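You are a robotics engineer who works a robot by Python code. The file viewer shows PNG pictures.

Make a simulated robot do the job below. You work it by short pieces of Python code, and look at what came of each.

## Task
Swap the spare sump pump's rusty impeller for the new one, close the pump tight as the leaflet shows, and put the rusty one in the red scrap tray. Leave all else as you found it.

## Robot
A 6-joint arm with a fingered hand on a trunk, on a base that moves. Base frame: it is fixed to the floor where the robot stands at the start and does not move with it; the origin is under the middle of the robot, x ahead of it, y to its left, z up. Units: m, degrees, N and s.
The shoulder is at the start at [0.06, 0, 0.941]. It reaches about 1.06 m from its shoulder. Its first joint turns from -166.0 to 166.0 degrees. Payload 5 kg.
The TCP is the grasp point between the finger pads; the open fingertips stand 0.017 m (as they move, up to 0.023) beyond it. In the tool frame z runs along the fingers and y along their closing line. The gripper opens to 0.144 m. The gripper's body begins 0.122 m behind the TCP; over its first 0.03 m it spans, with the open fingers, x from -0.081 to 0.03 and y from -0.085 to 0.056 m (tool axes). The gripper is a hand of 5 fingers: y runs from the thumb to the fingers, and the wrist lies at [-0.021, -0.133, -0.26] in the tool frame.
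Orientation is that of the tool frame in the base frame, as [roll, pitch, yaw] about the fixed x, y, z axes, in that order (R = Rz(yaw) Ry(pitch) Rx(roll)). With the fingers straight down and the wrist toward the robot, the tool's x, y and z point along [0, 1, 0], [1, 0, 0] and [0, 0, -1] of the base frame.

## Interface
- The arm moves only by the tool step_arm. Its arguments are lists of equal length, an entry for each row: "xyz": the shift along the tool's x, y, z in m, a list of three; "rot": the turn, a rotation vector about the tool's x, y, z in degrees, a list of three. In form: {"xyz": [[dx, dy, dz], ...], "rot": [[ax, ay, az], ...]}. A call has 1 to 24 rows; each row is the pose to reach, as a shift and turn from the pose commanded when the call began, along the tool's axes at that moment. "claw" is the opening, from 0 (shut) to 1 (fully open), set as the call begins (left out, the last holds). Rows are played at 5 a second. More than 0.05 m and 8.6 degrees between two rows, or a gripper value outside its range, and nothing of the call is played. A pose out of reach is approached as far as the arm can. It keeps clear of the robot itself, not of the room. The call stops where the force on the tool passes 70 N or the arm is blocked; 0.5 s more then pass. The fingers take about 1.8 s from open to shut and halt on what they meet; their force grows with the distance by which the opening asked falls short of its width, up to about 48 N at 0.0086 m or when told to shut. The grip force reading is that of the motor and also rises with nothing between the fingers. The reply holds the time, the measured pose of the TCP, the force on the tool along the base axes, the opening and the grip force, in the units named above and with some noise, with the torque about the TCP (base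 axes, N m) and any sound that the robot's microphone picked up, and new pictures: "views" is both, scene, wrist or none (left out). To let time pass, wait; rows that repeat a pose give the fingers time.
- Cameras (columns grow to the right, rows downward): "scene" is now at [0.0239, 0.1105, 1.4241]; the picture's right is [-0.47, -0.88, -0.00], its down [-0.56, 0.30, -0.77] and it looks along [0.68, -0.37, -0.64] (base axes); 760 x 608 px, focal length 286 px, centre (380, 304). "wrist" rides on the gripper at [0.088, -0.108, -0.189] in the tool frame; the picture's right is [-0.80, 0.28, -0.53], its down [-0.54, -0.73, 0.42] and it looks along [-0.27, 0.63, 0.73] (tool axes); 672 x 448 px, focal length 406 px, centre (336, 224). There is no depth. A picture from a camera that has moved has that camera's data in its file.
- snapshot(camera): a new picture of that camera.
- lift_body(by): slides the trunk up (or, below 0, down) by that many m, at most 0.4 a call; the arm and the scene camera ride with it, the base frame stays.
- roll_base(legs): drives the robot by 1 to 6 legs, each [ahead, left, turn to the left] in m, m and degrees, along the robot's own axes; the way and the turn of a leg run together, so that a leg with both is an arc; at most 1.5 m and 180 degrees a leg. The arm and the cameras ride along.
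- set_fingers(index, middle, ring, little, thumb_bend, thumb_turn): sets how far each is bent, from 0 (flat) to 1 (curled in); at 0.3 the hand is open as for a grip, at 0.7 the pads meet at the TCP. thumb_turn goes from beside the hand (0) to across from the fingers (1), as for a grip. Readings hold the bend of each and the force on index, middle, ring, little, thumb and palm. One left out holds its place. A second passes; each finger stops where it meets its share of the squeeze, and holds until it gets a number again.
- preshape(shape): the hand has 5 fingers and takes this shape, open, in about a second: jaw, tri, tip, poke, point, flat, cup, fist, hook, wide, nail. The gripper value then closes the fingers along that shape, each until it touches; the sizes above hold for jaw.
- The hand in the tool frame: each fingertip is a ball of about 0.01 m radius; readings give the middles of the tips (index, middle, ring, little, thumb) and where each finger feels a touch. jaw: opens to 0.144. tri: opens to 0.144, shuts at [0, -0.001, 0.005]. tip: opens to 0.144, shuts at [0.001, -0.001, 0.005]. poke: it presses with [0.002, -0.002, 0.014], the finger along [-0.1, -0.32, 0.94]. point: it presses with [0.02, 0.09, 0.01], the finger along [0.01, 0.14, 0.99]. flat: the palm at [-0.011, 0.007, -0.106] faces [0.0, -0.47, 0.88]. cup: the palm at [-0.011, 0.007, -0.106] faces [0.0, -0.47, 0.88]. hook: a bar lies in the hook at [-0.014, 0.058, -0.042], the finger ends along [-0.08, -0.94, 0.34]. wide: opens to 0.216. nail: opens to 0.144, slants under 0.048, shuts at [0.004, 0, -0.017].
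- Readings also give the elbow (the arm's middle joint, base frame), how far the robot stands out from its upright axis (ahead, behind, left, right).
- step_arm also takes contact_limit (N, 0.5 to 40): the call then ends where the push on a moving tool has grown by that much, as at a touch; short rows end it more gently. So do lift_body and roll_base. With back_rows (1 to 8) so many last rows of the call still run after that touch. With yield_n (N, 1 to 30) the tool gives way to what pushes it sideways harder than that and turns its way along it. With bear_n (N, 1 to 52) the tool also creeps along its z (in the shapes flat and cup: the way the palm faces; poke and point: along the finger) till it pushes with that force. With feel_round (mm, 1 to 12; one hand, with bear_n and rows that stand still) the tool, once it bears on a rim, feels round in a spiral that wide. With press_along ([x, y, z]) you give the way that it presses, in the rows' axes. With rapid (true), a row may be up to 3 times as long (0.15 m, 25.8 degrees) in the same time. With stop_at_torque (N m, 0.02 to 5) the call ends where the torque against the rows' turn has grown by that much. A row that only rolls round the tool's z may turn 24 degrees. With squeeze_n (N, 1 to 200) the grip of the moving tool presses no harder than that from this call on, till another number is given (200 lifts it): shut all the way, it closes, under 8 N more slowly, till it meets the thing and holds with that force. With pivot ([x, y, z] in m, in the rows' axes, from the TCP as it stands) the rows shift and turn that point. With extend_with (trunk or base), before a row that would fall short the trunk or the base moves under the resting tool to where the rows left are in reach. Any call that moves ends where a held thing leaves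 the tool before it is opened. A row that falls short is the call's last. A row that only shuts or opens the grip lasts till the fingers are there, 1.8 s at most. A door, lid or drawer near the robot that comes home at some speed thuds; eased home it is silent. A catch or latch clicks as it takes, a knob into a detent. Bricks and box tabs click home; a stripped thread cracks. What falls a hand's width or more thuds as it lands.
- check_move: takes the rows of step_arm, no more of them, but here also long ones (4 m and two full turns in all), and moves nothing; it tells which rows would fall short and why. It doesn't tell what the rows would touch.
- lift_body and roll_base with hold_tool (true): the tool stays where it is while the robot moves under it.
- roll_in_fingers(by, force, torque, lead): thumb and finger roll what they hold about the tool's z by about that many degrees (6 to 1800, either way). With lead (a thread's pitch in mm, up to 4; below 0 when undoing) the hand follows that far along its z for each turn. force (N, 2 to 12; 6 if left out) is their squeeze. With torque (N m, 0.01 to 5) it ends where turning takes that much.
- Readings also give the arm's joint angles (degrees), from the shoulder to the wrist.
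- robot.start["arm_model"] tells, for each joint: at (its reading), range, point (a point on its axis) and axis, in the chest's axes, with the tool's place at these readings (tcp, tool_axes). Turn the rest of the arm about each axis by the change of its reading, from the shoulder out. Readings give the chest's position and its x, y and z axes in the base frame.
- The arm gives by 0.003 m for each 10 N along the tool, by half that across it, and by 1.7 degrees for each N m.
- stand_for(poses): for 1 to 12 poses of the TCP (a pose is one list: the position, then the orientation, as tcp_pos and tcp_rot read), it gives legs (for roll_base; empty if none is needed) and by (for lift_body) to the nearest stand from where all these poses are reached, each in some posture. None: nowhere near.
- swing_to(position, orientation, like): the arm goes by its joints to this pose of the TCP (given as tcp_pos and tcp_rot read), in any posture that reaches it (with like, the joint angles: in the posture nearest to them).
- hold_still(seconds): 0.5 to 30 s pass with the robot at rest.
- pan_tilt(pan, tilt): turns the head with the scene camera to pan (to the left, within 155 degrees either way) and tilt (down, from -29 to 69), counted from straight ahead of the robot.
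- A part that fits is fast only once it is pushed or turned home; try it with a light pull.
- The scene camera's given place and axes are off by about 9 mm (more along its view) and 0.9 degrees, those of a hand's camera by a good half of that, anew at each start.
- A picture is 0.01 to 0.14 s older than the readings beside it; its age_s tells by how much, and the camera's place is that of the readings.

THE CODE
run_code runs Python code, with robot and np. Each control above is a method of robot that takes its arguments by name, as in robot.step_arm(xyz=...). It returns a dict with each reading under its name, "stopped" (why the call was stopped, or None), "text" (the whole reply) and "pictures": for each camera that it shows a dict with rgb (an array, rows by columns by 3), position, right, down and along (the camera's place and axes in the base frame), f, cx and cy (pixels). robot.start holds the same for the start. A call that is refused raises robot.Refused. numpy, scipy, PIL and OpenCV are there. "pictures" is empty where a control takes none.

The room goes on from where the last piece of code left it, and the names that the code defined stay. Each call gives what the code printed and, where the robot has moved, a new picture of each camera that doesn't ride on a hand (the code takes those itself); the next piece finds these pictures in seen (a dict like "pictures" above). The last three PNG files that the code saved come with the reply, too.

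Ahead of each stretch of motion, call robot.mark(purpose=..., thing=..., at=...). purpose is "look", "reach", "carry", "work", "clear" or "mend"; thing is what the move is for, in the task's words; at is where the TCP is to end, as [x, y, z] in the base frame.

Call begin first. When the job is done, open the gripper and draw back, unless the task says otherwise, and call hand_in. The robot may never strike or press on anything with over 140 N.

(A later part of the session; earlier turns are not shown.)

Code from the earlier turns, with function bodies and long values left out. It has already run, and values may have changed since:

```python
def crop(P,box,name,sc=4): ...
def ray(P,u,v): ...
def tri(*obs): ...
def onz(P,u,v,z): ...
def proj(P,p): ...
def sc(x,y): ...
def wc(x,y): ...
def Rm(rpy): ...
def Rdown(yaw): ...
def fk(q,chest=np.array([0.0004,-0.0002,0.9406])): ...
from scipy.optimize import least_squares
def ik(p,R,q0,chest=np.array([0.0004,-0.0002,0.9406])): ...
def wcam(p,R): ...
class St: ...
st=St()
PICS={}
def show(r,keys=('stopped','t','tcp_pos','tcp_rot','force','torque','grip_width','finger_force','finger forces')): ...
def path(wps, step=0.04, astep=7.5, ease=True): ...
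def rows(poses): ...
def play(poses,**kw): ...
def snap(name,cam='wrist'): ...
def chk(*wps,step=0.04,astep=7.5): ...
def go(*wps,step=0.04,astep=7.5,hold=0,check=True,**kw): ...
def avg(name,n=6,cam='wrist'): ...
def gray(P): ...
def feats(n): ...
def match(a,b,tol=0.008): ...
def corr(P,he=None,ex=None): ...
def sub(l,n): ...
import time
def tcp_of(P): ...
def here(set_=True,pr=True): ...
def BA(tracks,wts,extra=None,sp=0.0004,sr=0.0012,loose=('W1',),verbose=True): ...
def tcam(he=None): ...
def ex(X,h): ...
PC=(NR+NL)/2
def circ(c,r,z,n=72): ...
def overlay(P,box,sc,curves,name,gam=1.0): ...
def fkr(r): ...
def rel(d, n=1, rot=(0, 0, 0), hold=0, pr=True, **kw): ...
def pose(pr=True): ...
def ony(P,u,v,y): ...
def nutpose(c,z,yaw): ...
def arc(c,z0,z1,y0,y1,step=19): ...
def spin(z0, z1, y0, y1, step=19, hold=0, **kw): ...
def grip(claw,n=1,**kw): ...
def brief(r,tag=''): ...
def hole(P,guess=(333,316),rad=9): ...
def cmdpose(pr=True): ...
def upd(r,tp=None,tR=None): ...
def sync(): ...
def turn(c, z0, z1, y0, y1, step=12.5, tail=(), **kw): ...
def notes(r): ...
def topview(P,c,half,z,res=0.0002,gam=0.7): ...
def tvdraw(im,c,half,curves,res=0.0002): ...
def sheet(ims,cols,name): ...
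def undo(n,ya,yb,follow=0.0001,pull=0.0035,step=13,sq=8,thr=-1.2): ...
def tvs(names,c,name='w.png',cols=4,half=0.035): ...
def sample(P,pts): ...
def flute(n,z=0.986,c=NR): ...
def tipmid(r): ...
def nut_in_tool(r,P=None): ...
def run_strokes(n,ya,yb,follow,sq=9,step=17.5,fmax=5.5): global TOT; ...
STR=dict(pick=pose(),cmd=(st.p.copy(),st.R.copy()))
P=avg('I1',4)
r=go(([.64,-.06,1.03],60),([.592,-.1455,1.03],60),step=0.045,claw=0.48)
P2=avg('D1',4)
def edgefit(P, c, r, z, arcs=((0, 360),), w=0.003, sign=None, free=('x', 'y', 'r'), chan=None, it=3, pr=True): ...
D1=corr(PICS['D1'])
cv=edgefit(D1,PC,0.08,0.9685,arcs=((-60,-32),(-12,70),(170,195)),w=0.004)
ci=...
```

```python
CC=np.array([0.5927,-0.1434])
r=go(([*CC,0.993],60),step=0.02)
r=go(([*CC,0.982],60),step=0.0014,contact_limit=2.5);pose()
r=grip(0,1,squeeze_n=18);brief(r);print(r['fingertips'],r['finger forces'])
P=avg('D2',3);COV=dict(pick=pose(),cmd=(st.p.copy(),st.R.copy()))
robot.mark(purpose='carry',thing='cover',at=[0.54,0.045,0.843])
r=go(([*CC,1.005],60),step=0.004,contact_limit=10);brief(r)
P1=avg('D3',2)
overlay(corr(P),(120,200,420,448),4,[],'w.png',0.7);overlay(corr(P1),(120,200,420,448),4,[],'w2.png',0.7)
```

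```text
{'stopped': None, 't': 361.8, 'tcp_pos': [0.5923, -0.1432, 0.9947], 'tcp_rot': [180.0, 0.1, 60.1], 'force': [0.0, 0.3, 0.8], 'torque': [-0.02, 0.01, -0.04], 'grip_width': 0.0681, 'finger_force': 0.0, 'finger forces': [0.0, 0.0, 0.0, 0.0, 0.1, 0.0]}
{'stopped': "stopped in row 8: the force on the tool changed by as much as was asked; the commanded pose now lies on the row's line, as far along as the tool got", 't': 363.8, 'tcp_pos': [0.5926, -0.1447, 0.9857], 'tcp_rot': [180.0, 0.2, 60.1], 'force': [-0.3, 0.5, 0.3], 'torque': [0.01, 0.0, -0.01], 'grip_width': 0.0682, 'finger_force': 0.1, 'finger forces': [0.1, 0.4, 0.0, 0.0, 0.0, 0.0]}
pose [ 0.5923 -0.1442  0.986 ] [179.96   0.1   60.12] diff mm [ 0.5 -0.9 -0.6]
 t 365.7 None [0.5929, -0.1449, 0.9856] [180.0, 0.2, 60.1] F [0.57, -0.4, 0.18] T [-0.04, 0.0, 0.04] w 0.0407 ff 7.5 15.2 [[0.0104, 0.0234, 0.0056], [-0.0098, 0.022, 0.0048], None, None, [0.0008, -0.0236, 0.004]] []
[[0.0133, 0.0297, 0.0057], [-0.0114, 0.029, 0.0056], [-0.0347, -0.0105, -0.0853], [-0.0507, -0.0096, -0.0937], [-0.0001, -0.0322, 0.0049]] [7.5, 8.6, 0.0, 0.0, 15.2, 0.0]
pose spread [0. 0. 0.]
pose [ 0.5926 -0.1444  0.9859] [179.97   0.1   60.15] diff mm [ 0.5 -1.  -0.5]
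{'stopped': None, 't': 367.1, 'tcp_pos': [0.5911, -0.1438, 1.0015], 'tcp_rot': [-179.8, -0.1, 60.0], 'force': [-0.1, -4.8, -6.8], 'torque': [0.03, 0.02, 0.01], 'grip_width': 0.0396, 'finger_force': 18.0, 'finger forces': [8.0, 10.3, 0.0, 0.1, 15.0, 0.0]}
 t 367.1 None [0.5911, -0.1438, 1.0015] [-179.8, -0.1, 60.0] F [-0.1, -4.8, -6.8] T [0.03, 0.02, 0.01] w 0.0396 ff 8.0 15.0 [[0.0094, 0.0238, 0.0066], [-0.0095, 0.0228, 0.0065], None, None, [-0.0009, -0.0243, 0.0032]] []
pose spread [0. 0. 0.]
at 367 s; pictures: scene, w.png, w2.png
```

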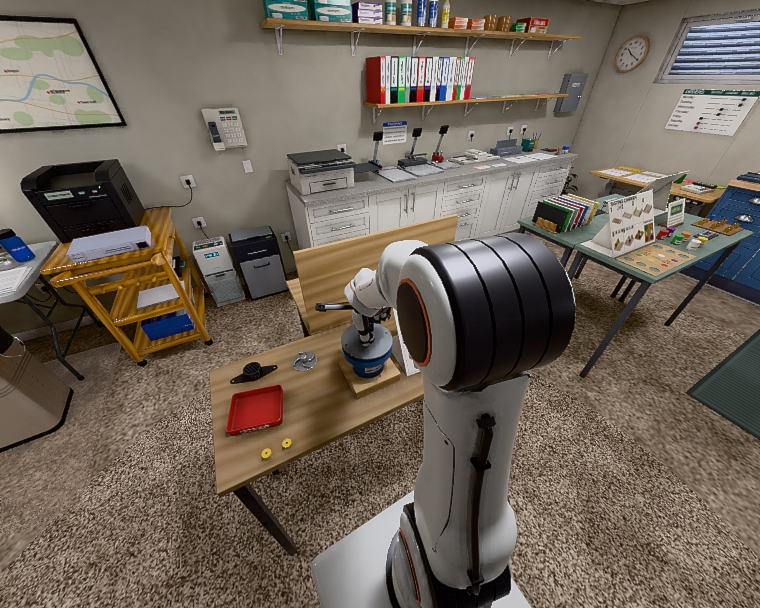

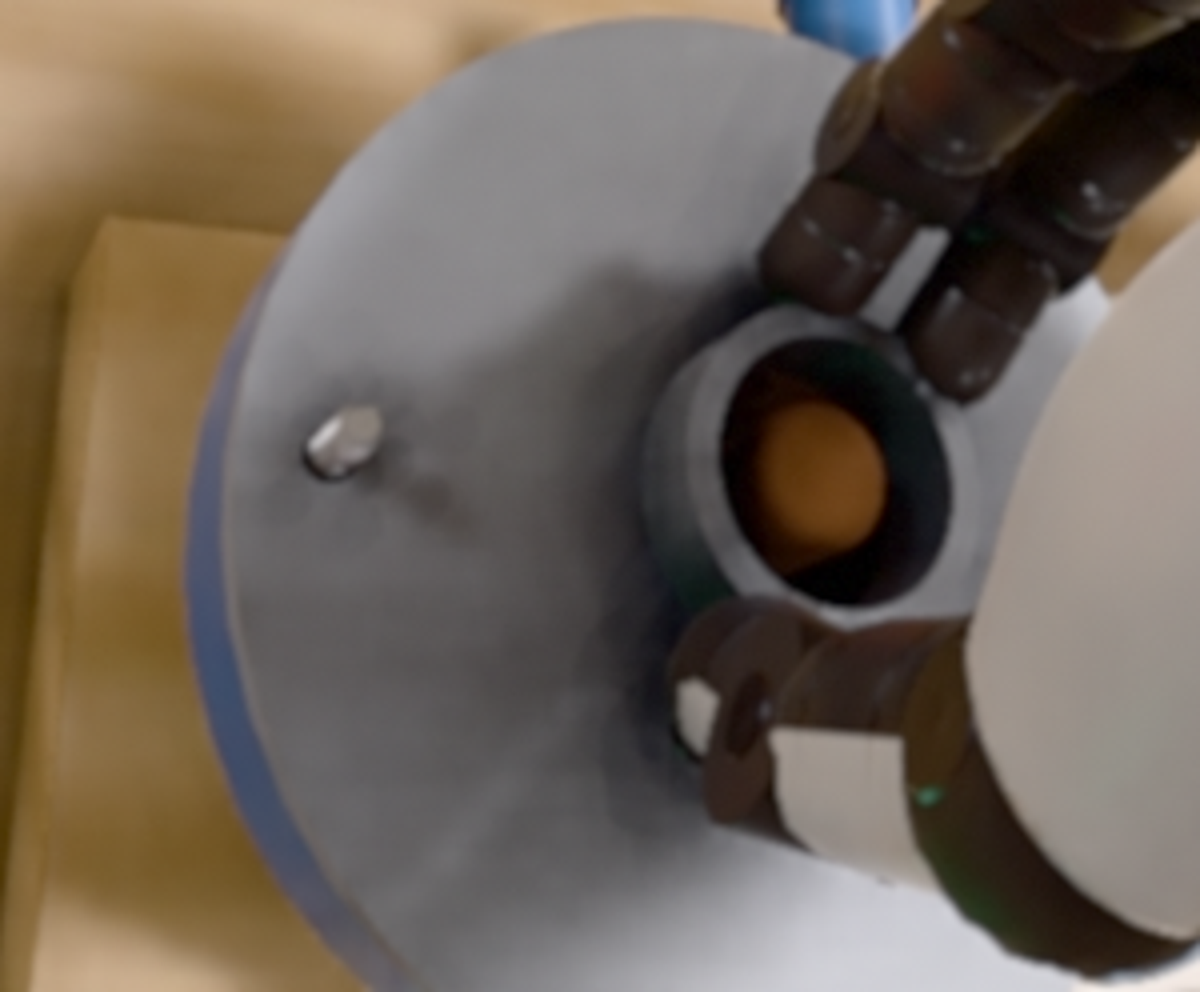

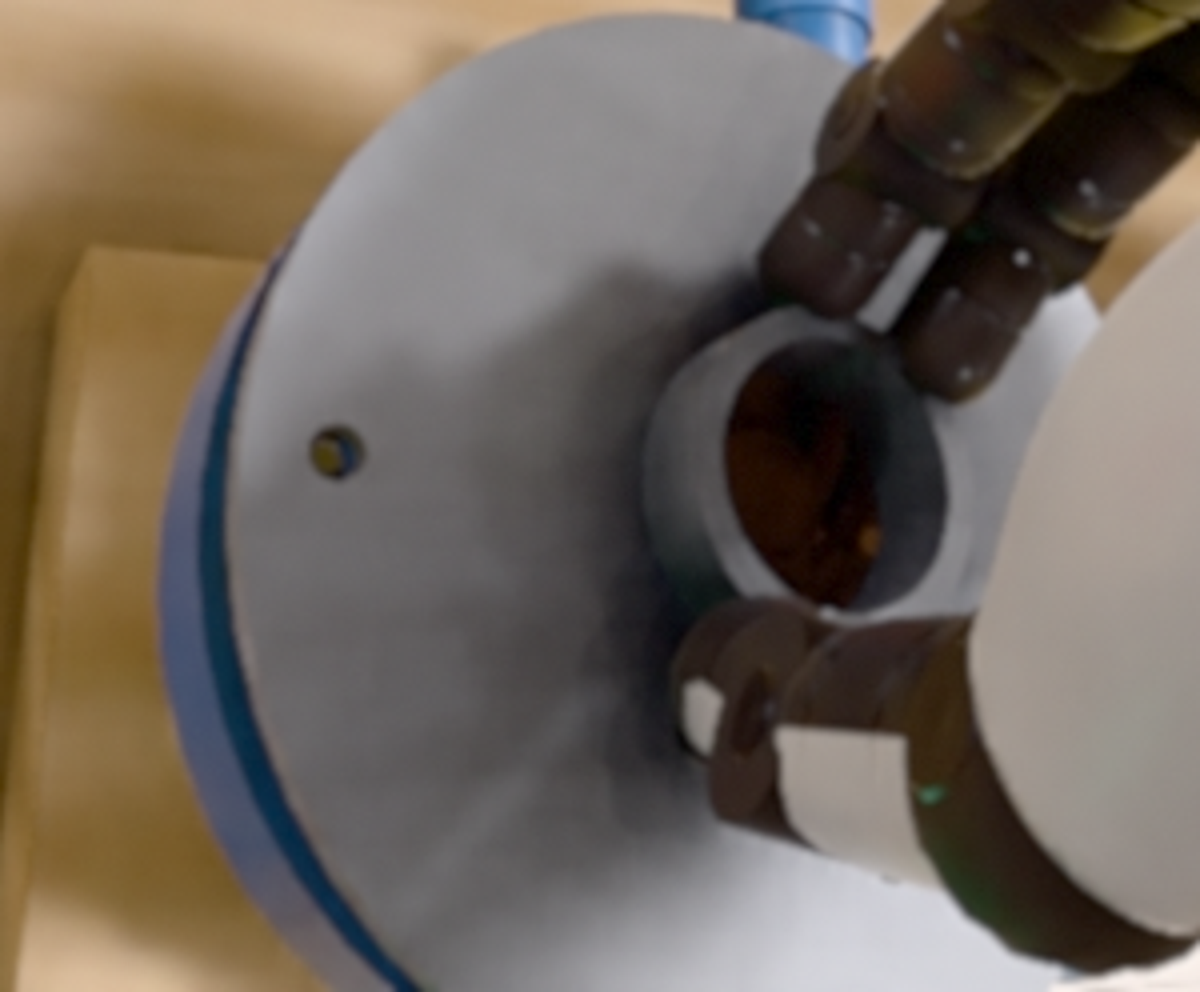

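```python
r=go(([CC[0],CC[1]-0.0013,1.0055],60),([CC[0],CC[1]-0.0015,1.012],60),step=0.0025,hold=2,contact_limit=5);brief(r)
P1=avg('D4',2);pose()
overlay(corr(P1),(120,200,420,448),4,[],'w2.png',0.7)
```

```text
{'stopped': None, 't': 368.5, 'tcp_pos': [0.5931, -0.1446, 1.0125], 'tcp_rot': [-180.0, 0.0, 60.1], 'force': [-0.5, -0.3, -5.1], 'torque': [0.0, 0.02, 0.0], 'grip_width': 0.0393, 'finger_force': 17.8, 'finger forces': [8.3, 8.9, 0.1, 0.0, 15.7, 0.1]}
 t 368.5 None [0.5931, -0.1446, 1.0125] [-180.0, 0.0, 60.1] F [-0.36, 0.04, -5.43] T [0.0, 0.02, 0.0] w 0.0393 ff 8.3 15.7 [[0.0095, 0.0233, 0.0062], [-0.0091, 0.0223, 0.0063], None, None, [0.0021, -0.0242, 0.0041]] []
pose spread [0. 0. 0.]
pose [ 0.593  -0.1449  1.0114] [-180.     -0.01   60.16] diff mm [0.2 0.6 2.2]
at 369 s; pictures: scene, w2.png
```

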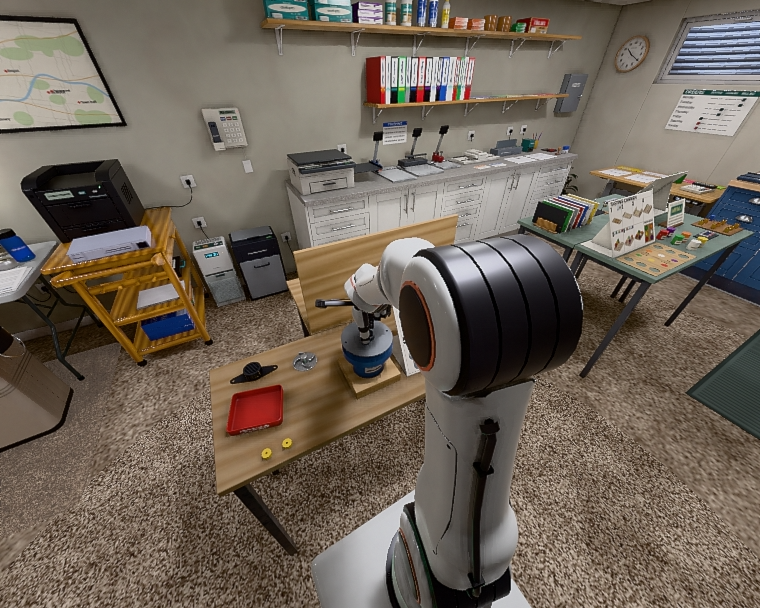

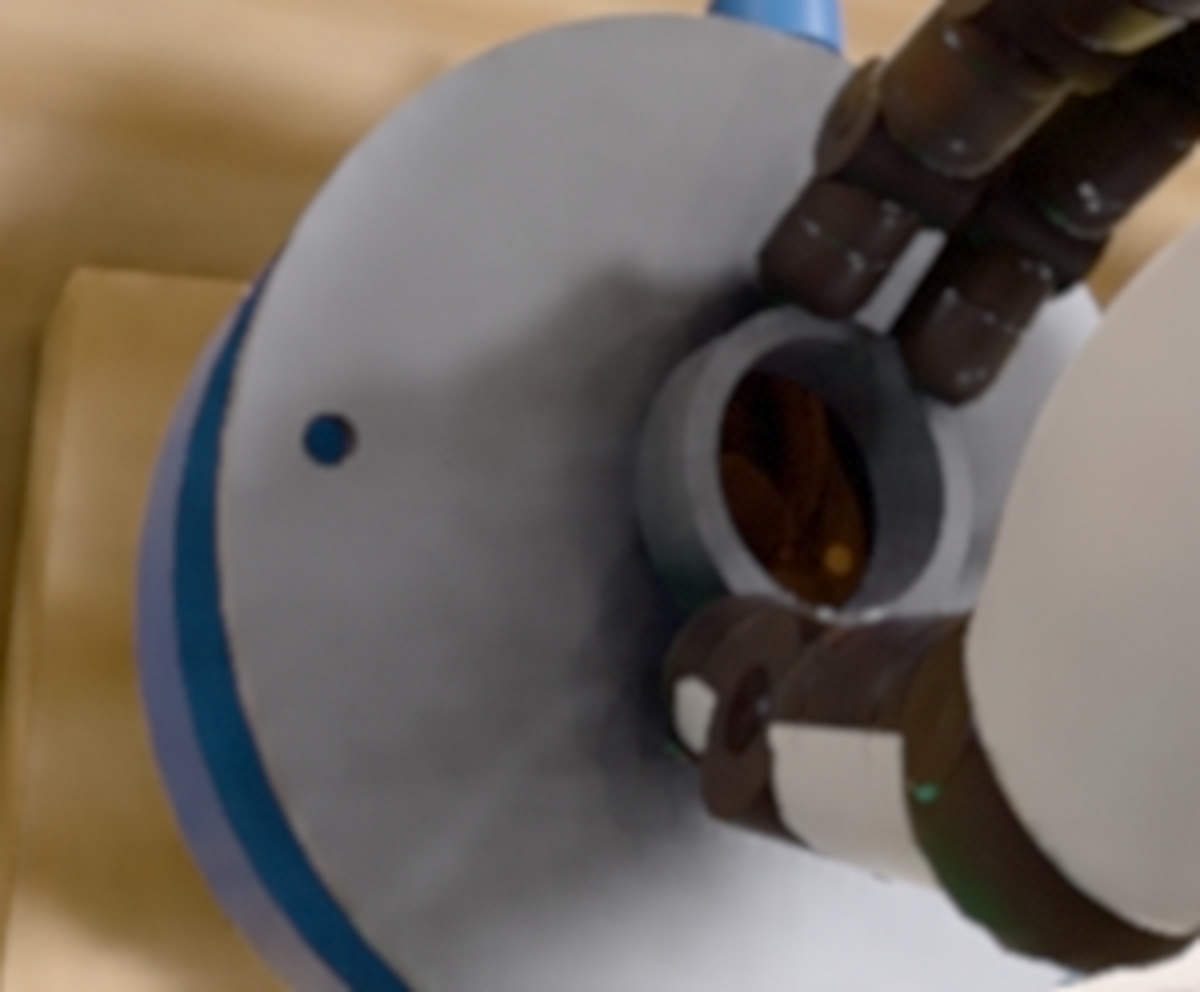

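```python
r=go(([.592,-.14,1.04],60),([.56,0.0,1.035],54),([.54,.055,.98],50),([.54,.055,.875],50),([.54,.055,.853],50),step=0.035,squeeze_n=25,hold=1);brief(r)
P=avg('D5',2)
r=go(([.54,.055,.832],50),step=0.0015,contact_limit=6.5);brief(r);pose()
assert r['stopped']
P=avg('D6',3);COV['put']=pose();COV['putcmd']=(st.p.copy(),st.R.copy())
overlay(corr(P),(0,0,672,448),2,[],'w.png',0.7)
```

```text
{'stopped': None, 't': 372.3, 'tcp_pos': [0.5403, 0.0544, 0.8508], 'tcp_rot': [-179.6, -0.1, 50.1], 'force': [0.1, 0.1, -5.7], 'torque': [0.04, 0.0, 0.01], 'grip_width': 0.0383, 'finger_force': 25.2, 'finger forces': [10.6, 13.5, 0.0, 0.0, 21.3, 0.1]}
 t 372.3 None [0.5403, 0.0544, 0.8508] [-179.6, -0.1, 50.1] F [0.1, 0.1, -5.7] T [0.04, 0.0, 0.01] w 0.0383 ff 10.6 21.3 [[0.0083, 0.0229, 0.0063], [-0.0099, 0.0221, 0.0054], None, None, [0.0012, -0.0243, 0.0054]] []
pose spread [0. 0. 0.]
{'stopped': "stopped in row 11: the force on the tool changed by as much as was asked; the commanded pose now lies on the row's line, as far along as the tool got", 't': 375.0, 'tcp_pos': [0.5393, 0.0558, 0.8429], 'tcp_rot': [-179.6, 0.0, 50.1], 'force': [-1.3, 0.6, -3.6], 'torque': [0.02, 0.03, 0.0], 'grip_width': 0.0384, 'finger_force': 24.8, 'finger forces': [11.0, 14.0, 0.1, 0.1, 22.1, 0.0]}
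 t 375.0 stopped in row 11: the force on the tool changed by as much as was asked; the commanded pose now lies on the row's line, as far along as the tool got [0.5393, 0.0558, 0.8429] [-179.6, 0.0, 50.1] F [-1.3, 0.6, -3.6] T [0.02, 0.03, 0.0] w 0.0384 ff 11.0 22.1 [[0.0077, 0.0222, 0.0049], [-0.0096, 0.0224, 0.005], None, None, [0.0009, -0.0241, 0.0051]] []
pose [0.5396 0.0556 0.8419] [-179.73   -0.03   50.11] diff mm [-0.6  0.3  1.9]
pose spread [0. 0. 0.]
pose [0.5396 0.0556 0.8419] [-179.73   -0.03   50.11] diff mm [-0.6  0.3  1.9]
at 375 s; pictures: scene, w.png
```

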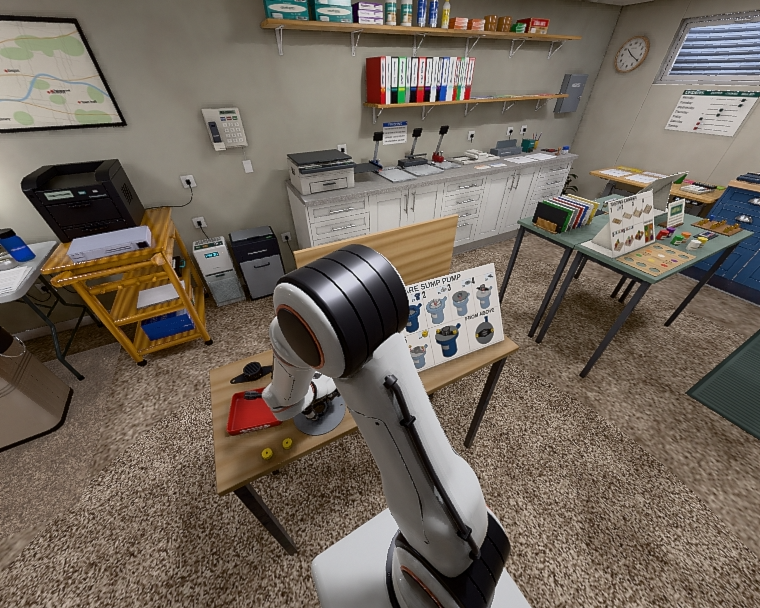

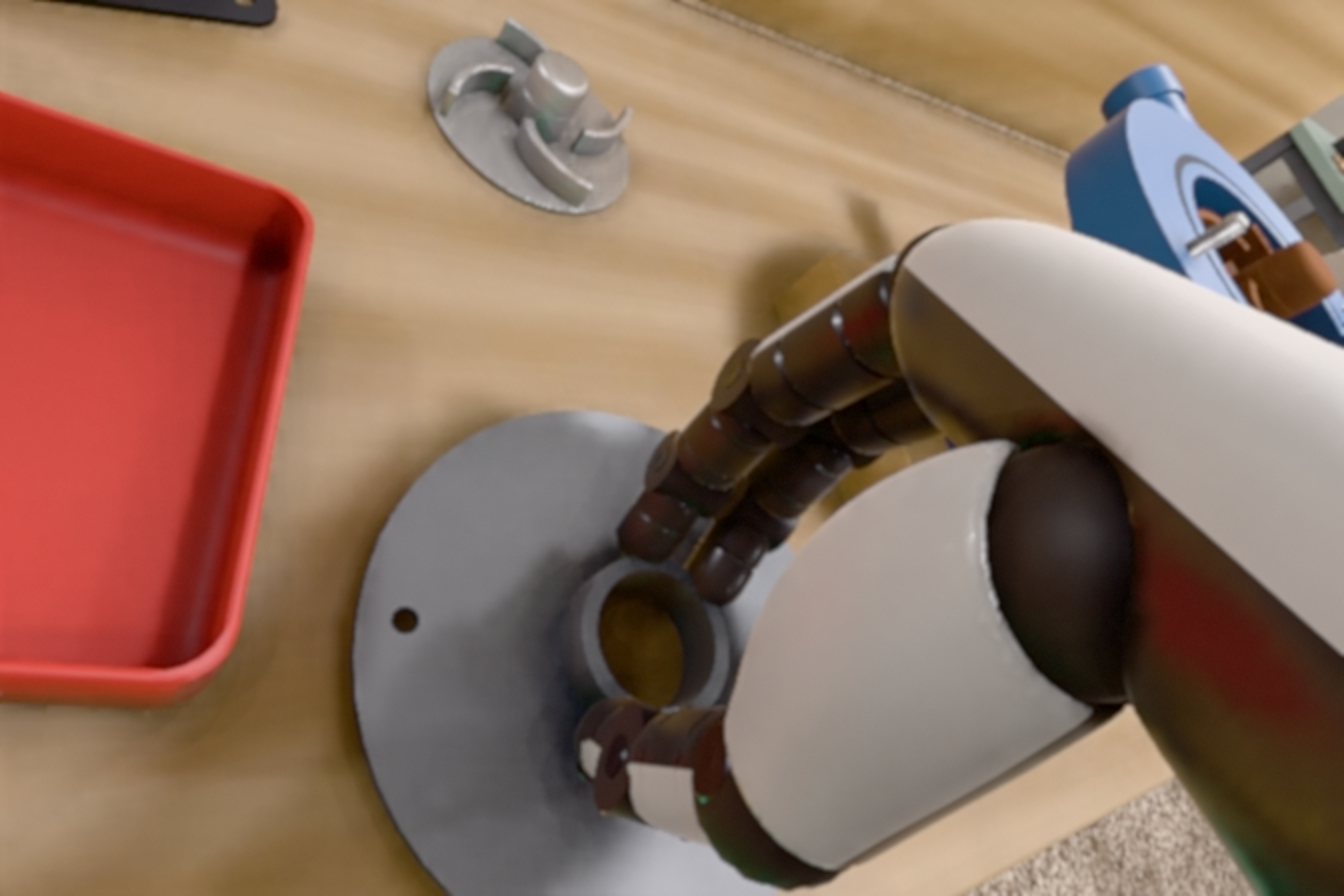

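```python
robot.mark(purpose='clear',thing='cover',at=[0.54,0.055,0.89])
r=grip(0.46);brief(r);P=avg('D7',3);sync()
robot.mark(purpose='reach',thing='rusty impeller',at=[0.593,-0.1435,0.978])
r=go(([.54,.055,.90],50),([.55,.02,1.0],54),([.58,-.09,1.03],60),([.593,-.144,1.025],60),step=0.045)
time.sleep(0.3);P=avg('K1',4);pose()
overlay(corr(P),(140,220,400,448),5,[(circ(CC,.08,0.9645),'cyan'),(circ(CC,.011,0.977),'lime')],'w.png',0.7)
crop(PICS['D7'],(200,0,330,120),'w2.png',8);crop(PICS['D7'],(560,60,672,180),'w3.png',8)
```

```text
t 376.7 None [0.5391, 0.056, 0.8427] [-179.6, -0.1, 50.1] F [-0.07, -0.14, -0.18] T [0.02, 0.0, 0.0] w 0.0663 ff 0.1 0.0 None []
pose spread [0. 0. 0.]
cmd [0.5398 0.0555 0.8422] [-179.93    0.03   49.94] res 0.0015
{'stopped': None, 't': 379.2, 'tcp_pos': [0.5936, -0.1449, 1.0264], 'tcp_rot': [-179.7, -0.1, 60.0], 'force': [-0.6, -0.1, 0.6], 'torque': [-0.01, -0.01, -0.02], 'grip_width': 0.0666, 'finger_force': 0.0, 'finger forces': [0.1, 0.0, 0.0, 0.0, 0.0, 0.1]}
pose spread [0. 0. 0.]
pose [ 0.5935 -0.1451  1.0253] [-179.74   -0.11   60.02] diff mm [0.1 0.3 2.2]
at 379 s; pictures: scene, w.png, w2.png, w3.png
```

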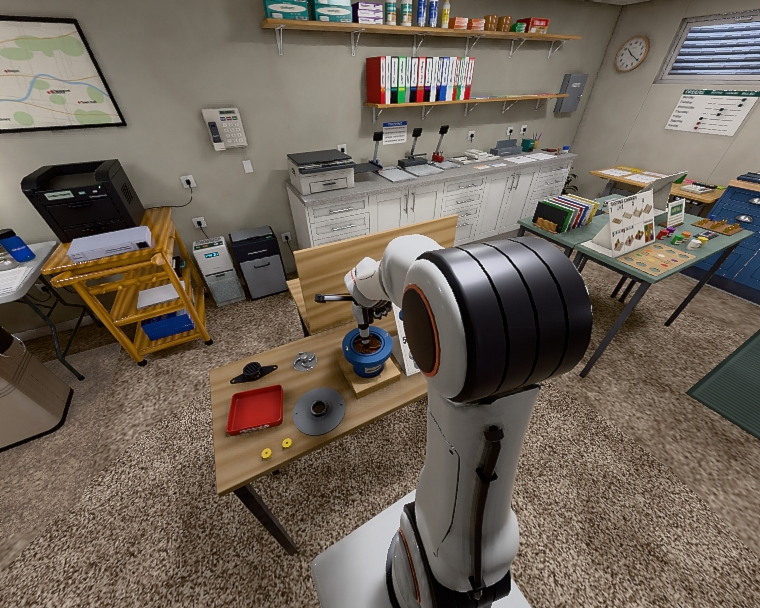

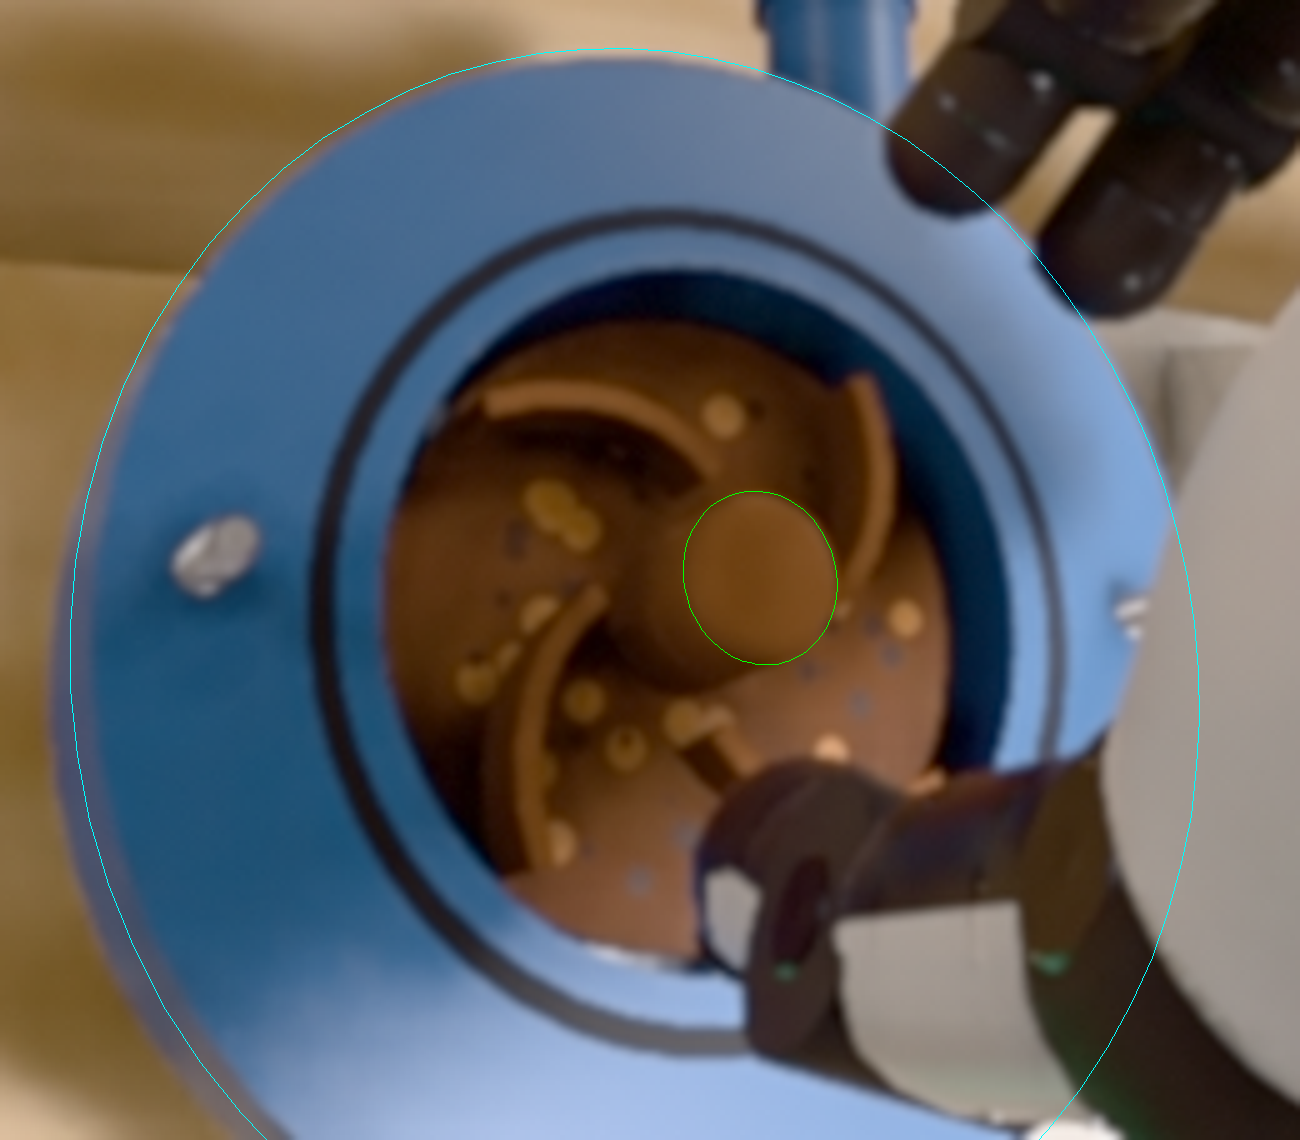

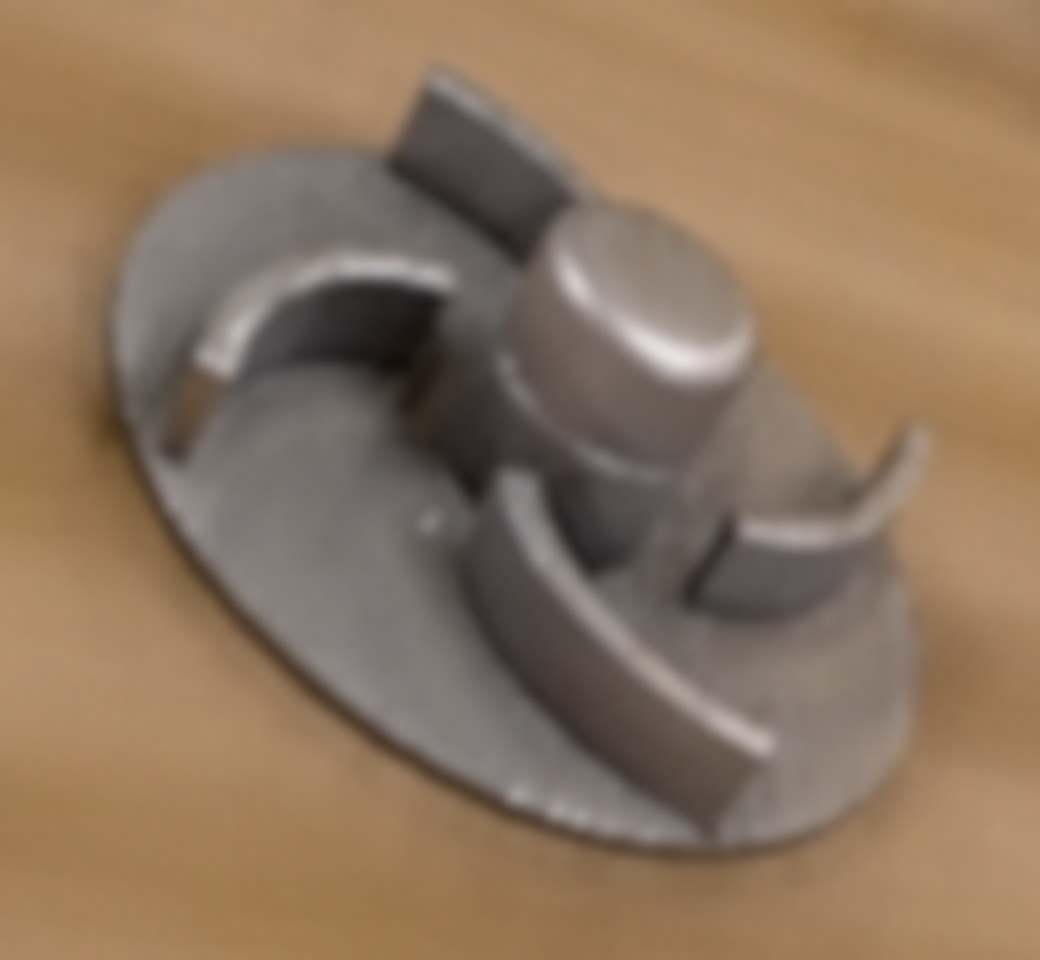

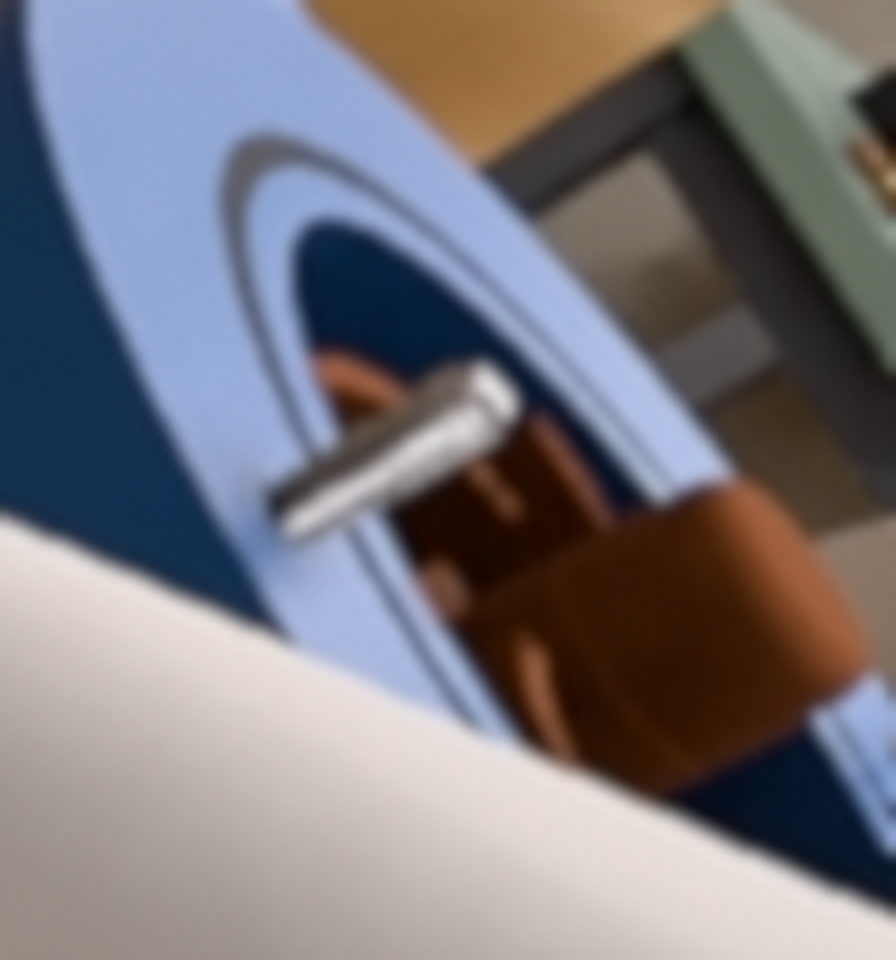

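```python
K1=corr(PICS['K1']);D7=corr(PICS['D7']);I1=corr(PICS['I1'])
k1=lambda x,y:(K1,140+x/5,220+y/5); d7a=lambda x,y:(D7,200+x/8,y/8); d7b=lambda x,y:(D7,560+x/8,60+y/8); i1=lambda x,y:(I1,120+x/5,170+y/5)
print('new hub top',tri(i1(497,606),d7a(652,288)))
for a,b in (((428,407),(438,74)),((683,597),(922,432)),((517,860),(768,748)),((230,660),(212,362))):
    print('new vane tip top',tri(i1(*a),d7a(*b)))
for a,b in (((415,424),(390,160)),((500,877),(712,828)),((213,682),(175,455))): print('new vane tip foot',tri(i1(*a),d7a(*b)))
print('old hub top',tri(k1(762,578),d7b(803,578)))
print('left stud top',tri(k1(232,543),d7b(495,390)),'foot',tri(k1(200,568),d7b(285,515)))
cav=edgefit(K1,CC,0.047,0.9645,arcs=((-100,150),),w=0.004)
nd=edgefit(I1,(.742,.03),0.042,0.824,arcs=((0,360),),w=0.008,it=5)
```

```text
new hub top (array([0.749 , 0.0318, 0.8443]), [0.00019753584463037984, 0.00019753584463027096])
new vane tip top (array([0.7907, 0.0379, 0.8295]), [0.0004045255868052695, 0.0004045255868051525])
new vane tip top (array([ 0.7559, -0.0086,  0.8308]), [0.0005151290804550642, 0.0005151290804550127])
new vane tip top (array([0.7094, 0.0239, 0.8296]), [0.0006213029697628484, 0.000621302969762725])
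new vane tip top (array([0.7437, 0.0707, 0.8288]), [3.2328081236169965e-05, 3.232808123606082e-05])
new vane tip foot (array([0.7929, 0.0368, 0.8166]), [5.411926944184881e-05, 5.411926944200424e-05])
new vane tip foot (array([0.7092, 0.0233, 0.8177]), [0.00010141652304973176, 0.00010141652304981183])
new vane tip foot (array([0.743 , 0.0709, 0.8181]), [0.00017684110609507425, 0.00017684110609500389])
old hub top (array([ 0.5924, -0.1454,  0.9736]), [0.0008425910508241318, 0.0008425910508242686])
left stud top (array([ 0.5983, -0.0779,  0.976 ]), [0.0004771074887899061, 0.0004771074887896654]) foot (array([ 0.5986, -0.0781,  0.9613]), [0.0006619271712387113, 0.0006619271712385893])
{'x': 0.5929, 'y': -0.1444, 'r': 0.0459, 'z': 0.9645} med 0.08
{'x': 0.7481, 'y': 0.0333, 'r': 0.0427, 'z': 0.824} med 0.12
at 379 s; pictures: none, as the robot has not moved
```

```python
def polar_overlay(P,c,z,res=0.00014,half=0.05):
    im=topview(P,c,half,z,res=res,gam=0.6)
    cu=[(circ(c,r_,0),'lime') for r_ in (0.0115,0.0215,0.028,0.042)]
    for a in range(0,360,30):
        cu.append(([[c[0]+r_*np.cos(np.radians(a)),c[1]+r_*np.sin(np.radians(a)),0] for r_ in (0.0115,0.046)],'red' if a==0 else 'yellow' if a==90 else 'white'))
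    return tvdraw(im,c,half,cu,res=res)
OC=np.array([cav['x'],cav['y']]);NC=np.array([nd['x'],nd['y']])
print(onz(*k1(762,578),0.977),onz(*i1(497,606),0.851))
sheet([polar_overlay(K1,OC,0.962),polar_overlay(I1,NC,0.836)],2,'w.png')
```

```text
[ 0.5925 -0.1434  0.977 ] [0.7468 0.0339 0.851 ]
at 379 s; pictures: w.png
```

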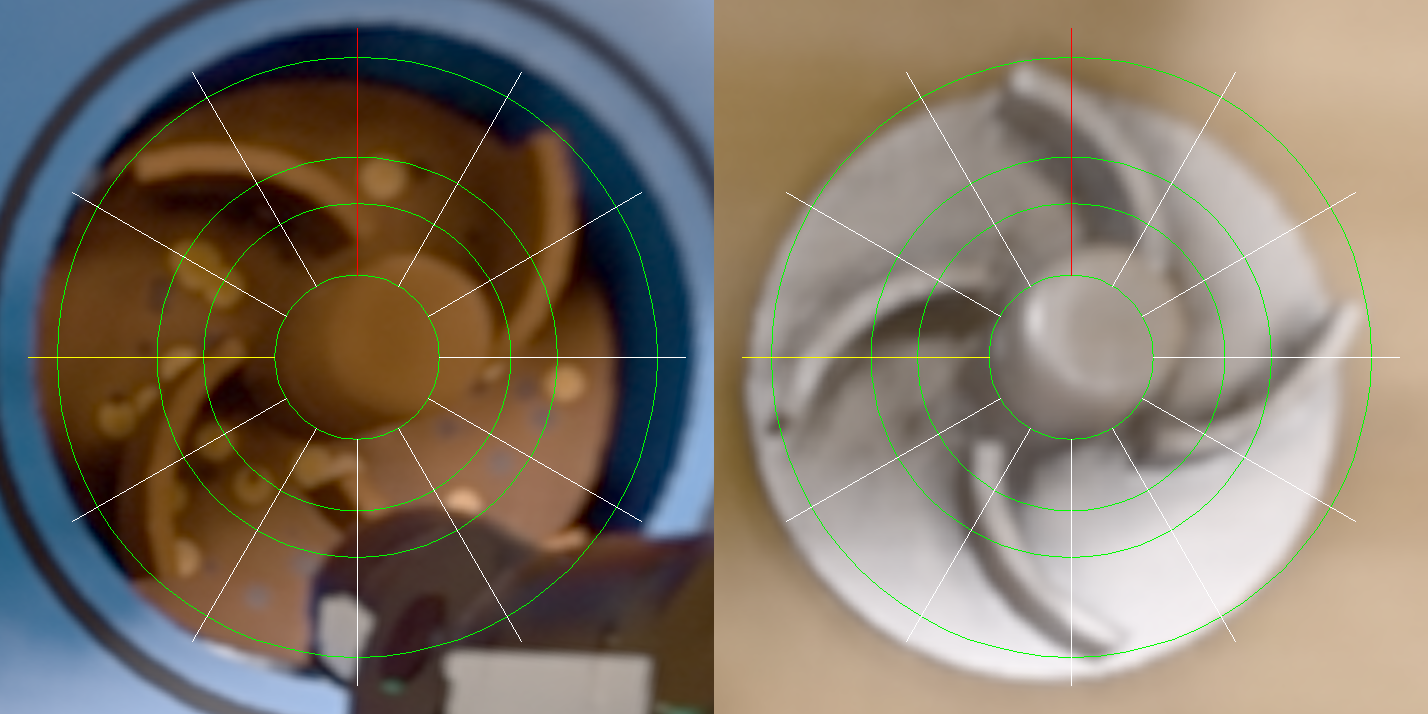

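```python
r=robot.preshape(shape='tip');upd(r,st.p,st.R)
OC=np.array([0.5925,-0.1436])
r=go(([*OC,1.0],55),step=0.006,claw=0.24,hold=1)
r=go(([*OC,0.982],55),([*OC,0.9745],55),step=0.004,contact_limit=3);pose()
r=grip(0,1,squeeze_n=14);brief(r);print(r['fingertips'])
P=avg('K2',3);OLD=dict(pick=pose(),cmd=(st.p.copy(),st.R.copy()))
robot.mark(purpose='carry',thing='rusty impeller',at=[0.62,0.215,0.855])
r=go(([*OC,0.998],55),step=0.003,contact_limit=9,hold=2);brief(r)
P2=avg('K3',3);pose()
overlay(corr(P),(180,200,420,440),4,[],'w.png',0.7);overlay(corr(P2),(180,200,420,440),4,[],'w2.png',0.7)
```

```text
{'stopped': None, 't': 382.7, 'tcp_pos': [0.5927, -0.1452, 1.0003], 'tcp_rot': [179.8, 0.0, 55.2], 'force': [0.5, -0.2, 0.3], 'torque': [0.0, -0.02, 0.01], 'grip_width': 0.0352, 'finger_force': 0.1, 'finger forces': [0.1, 0.1, 0.0, 0.0, 0.0, 0.0]}
{'stopped': None, 't': 384.6, 'tcp_pos': [0.5923, -0.1444, 0.9742], 'tcp_rot': [179.8, 0.0, 55.2], 'force': [0.3, -1.4, 0.4], 'torque': [0.02, 0.02, 0.03], 'grip_width': 0.0349, 'finger_force': 0.0, 'finger forces': [0.0, 0.0, 0.1, 0.1, 0.7, 0.0]}
pose [ 0.5928 -0.1442  0.9736] [179.8   -0.07  55.22] diff mm [-1.1 -0.3  1.2]
 t 386.3 None [0.5943, -0.1432, 0.9743] [179.7, 0.0, 55.2] F [1.11, -0.74, 0.69] T [0.0, -0.04, 0.01] w 0.0144 ff 14.9 12.0 [[0.0004, 0.0109, 0.0066], None, None, None, [-0.0017, -0.0111, 0.0046]] []
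[[0.0013, 0.0181, 0.0059], [-0.0119, -0.0051, -0.0746], [-0.0355, -0.01, -0.0859], [-0.0514, -0.0103, -0.0939], [-0.0002, -0.0189, 0.0043]]
pose spread [0. 0. 0.]
pose [ 0.5942 -0.1439  0.9738] [179.68  -0.08  55.22] diff mm [0.1 1.3 1. ]
{'stopped': None, 't': 388.4, 'tcp_pos': [0.5925, -0.1436, 0.998], 'tcp_rot': [179.8, 0.0, 55.2], 'force': [0.1, 0.6, -2.3], 'torque': [-0.01, -0.01, -0.01], 'grip_width': 0.0144, 'finger_force': 14.1, 'finger forces': [12.8, 0.1, 0.0, 0.1, 12.6, 0.1]}
 t 388.4 None [0.5925, -0.1436, 0.998] [179.8, 0.0, 55.2] F [-0.31, -0.05, -1.76] T [-0.01, -0.01, -0.01] w 0.0144 ff 12.8 12.6 [[0.0003, 0.0107, 0.0058], None, None, None, [-0.0006, -0.0112, 0.0039]] []
pose spread [0. 0. 0.]
pose [ 0.5918 -0.1437  0.9978] [179.74  -0.03  55.29] diff mm [1.5 0.2 0.4]
at 388 s; pictures: scene, w.png, w2.png
```

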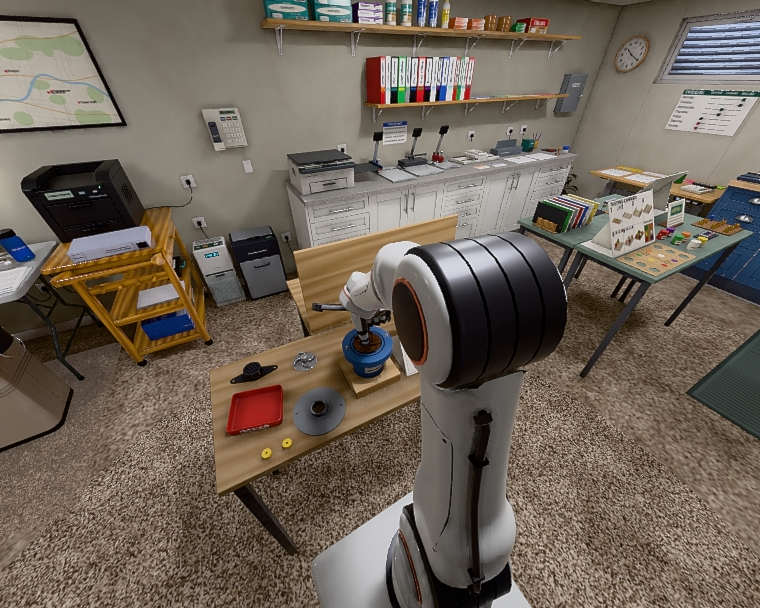

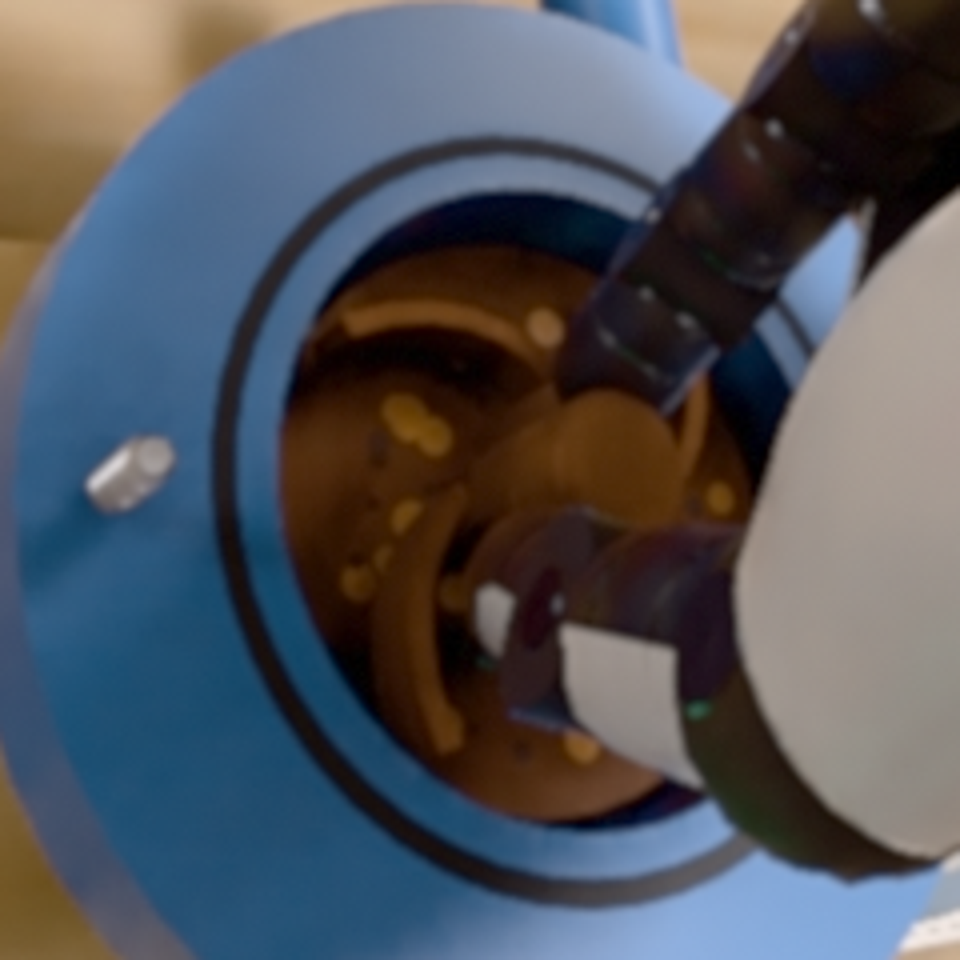

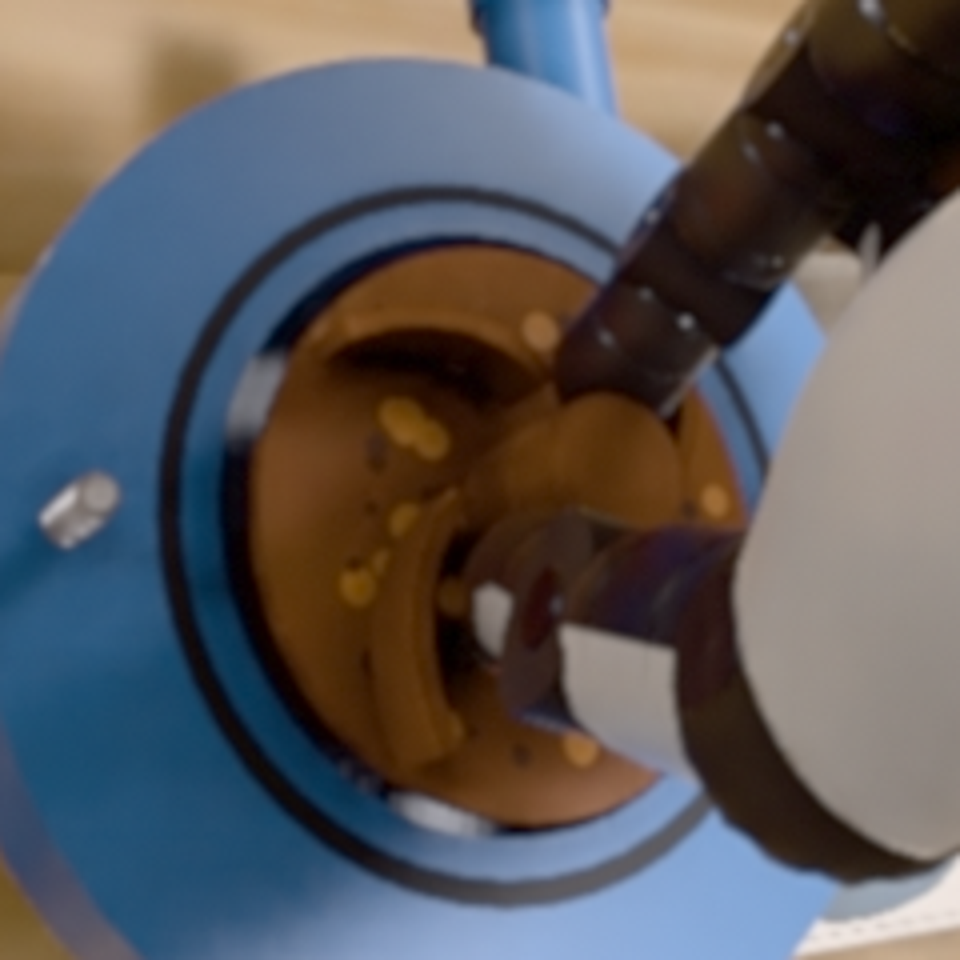

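```python
r=go(([*OC,1.022],55),([.528,-.145,1.024],55),step=0.03)
time.sleep(0.3);P=avg('K4',8);pose()
overlay(corr(P),(170,150,370,350),5,[([[*OC,0.947]],'lime')],'w.png',0.7)
u=proj(corr(P),[*OC,0.955]).round().astype(int);print(u)
overlay(corr(P),(u[0]-22,u[1]-22,u[0]+22,u[1]+22),20,[],'w2.png',0.8)
```

```text
{'stopped': None, 't': 389.7, 'tcp_pos': [0.5277, -0.1468, 1.0227], 'tcp_rot': [179.9, -0.2, 55.3], 'force': [0.1, -1.2, -2.5], 'torque': [0.02, 0.02, -0.04], 'grip_width': 0.0144, 'finger_force': 13.8, 'finger forces': [12.6, 0.1, 0.1, 0.0, 12.5, 0.0]}
pose spread [0. 0. 0.]
pose [ 0.5282 -0.1462  1.0228] [179.91  -0.2   55.26] diff mm [-1.  -1.2 -0.2]
[264 254]
at 390 s; pictures: scene, w.png, w2.png
```

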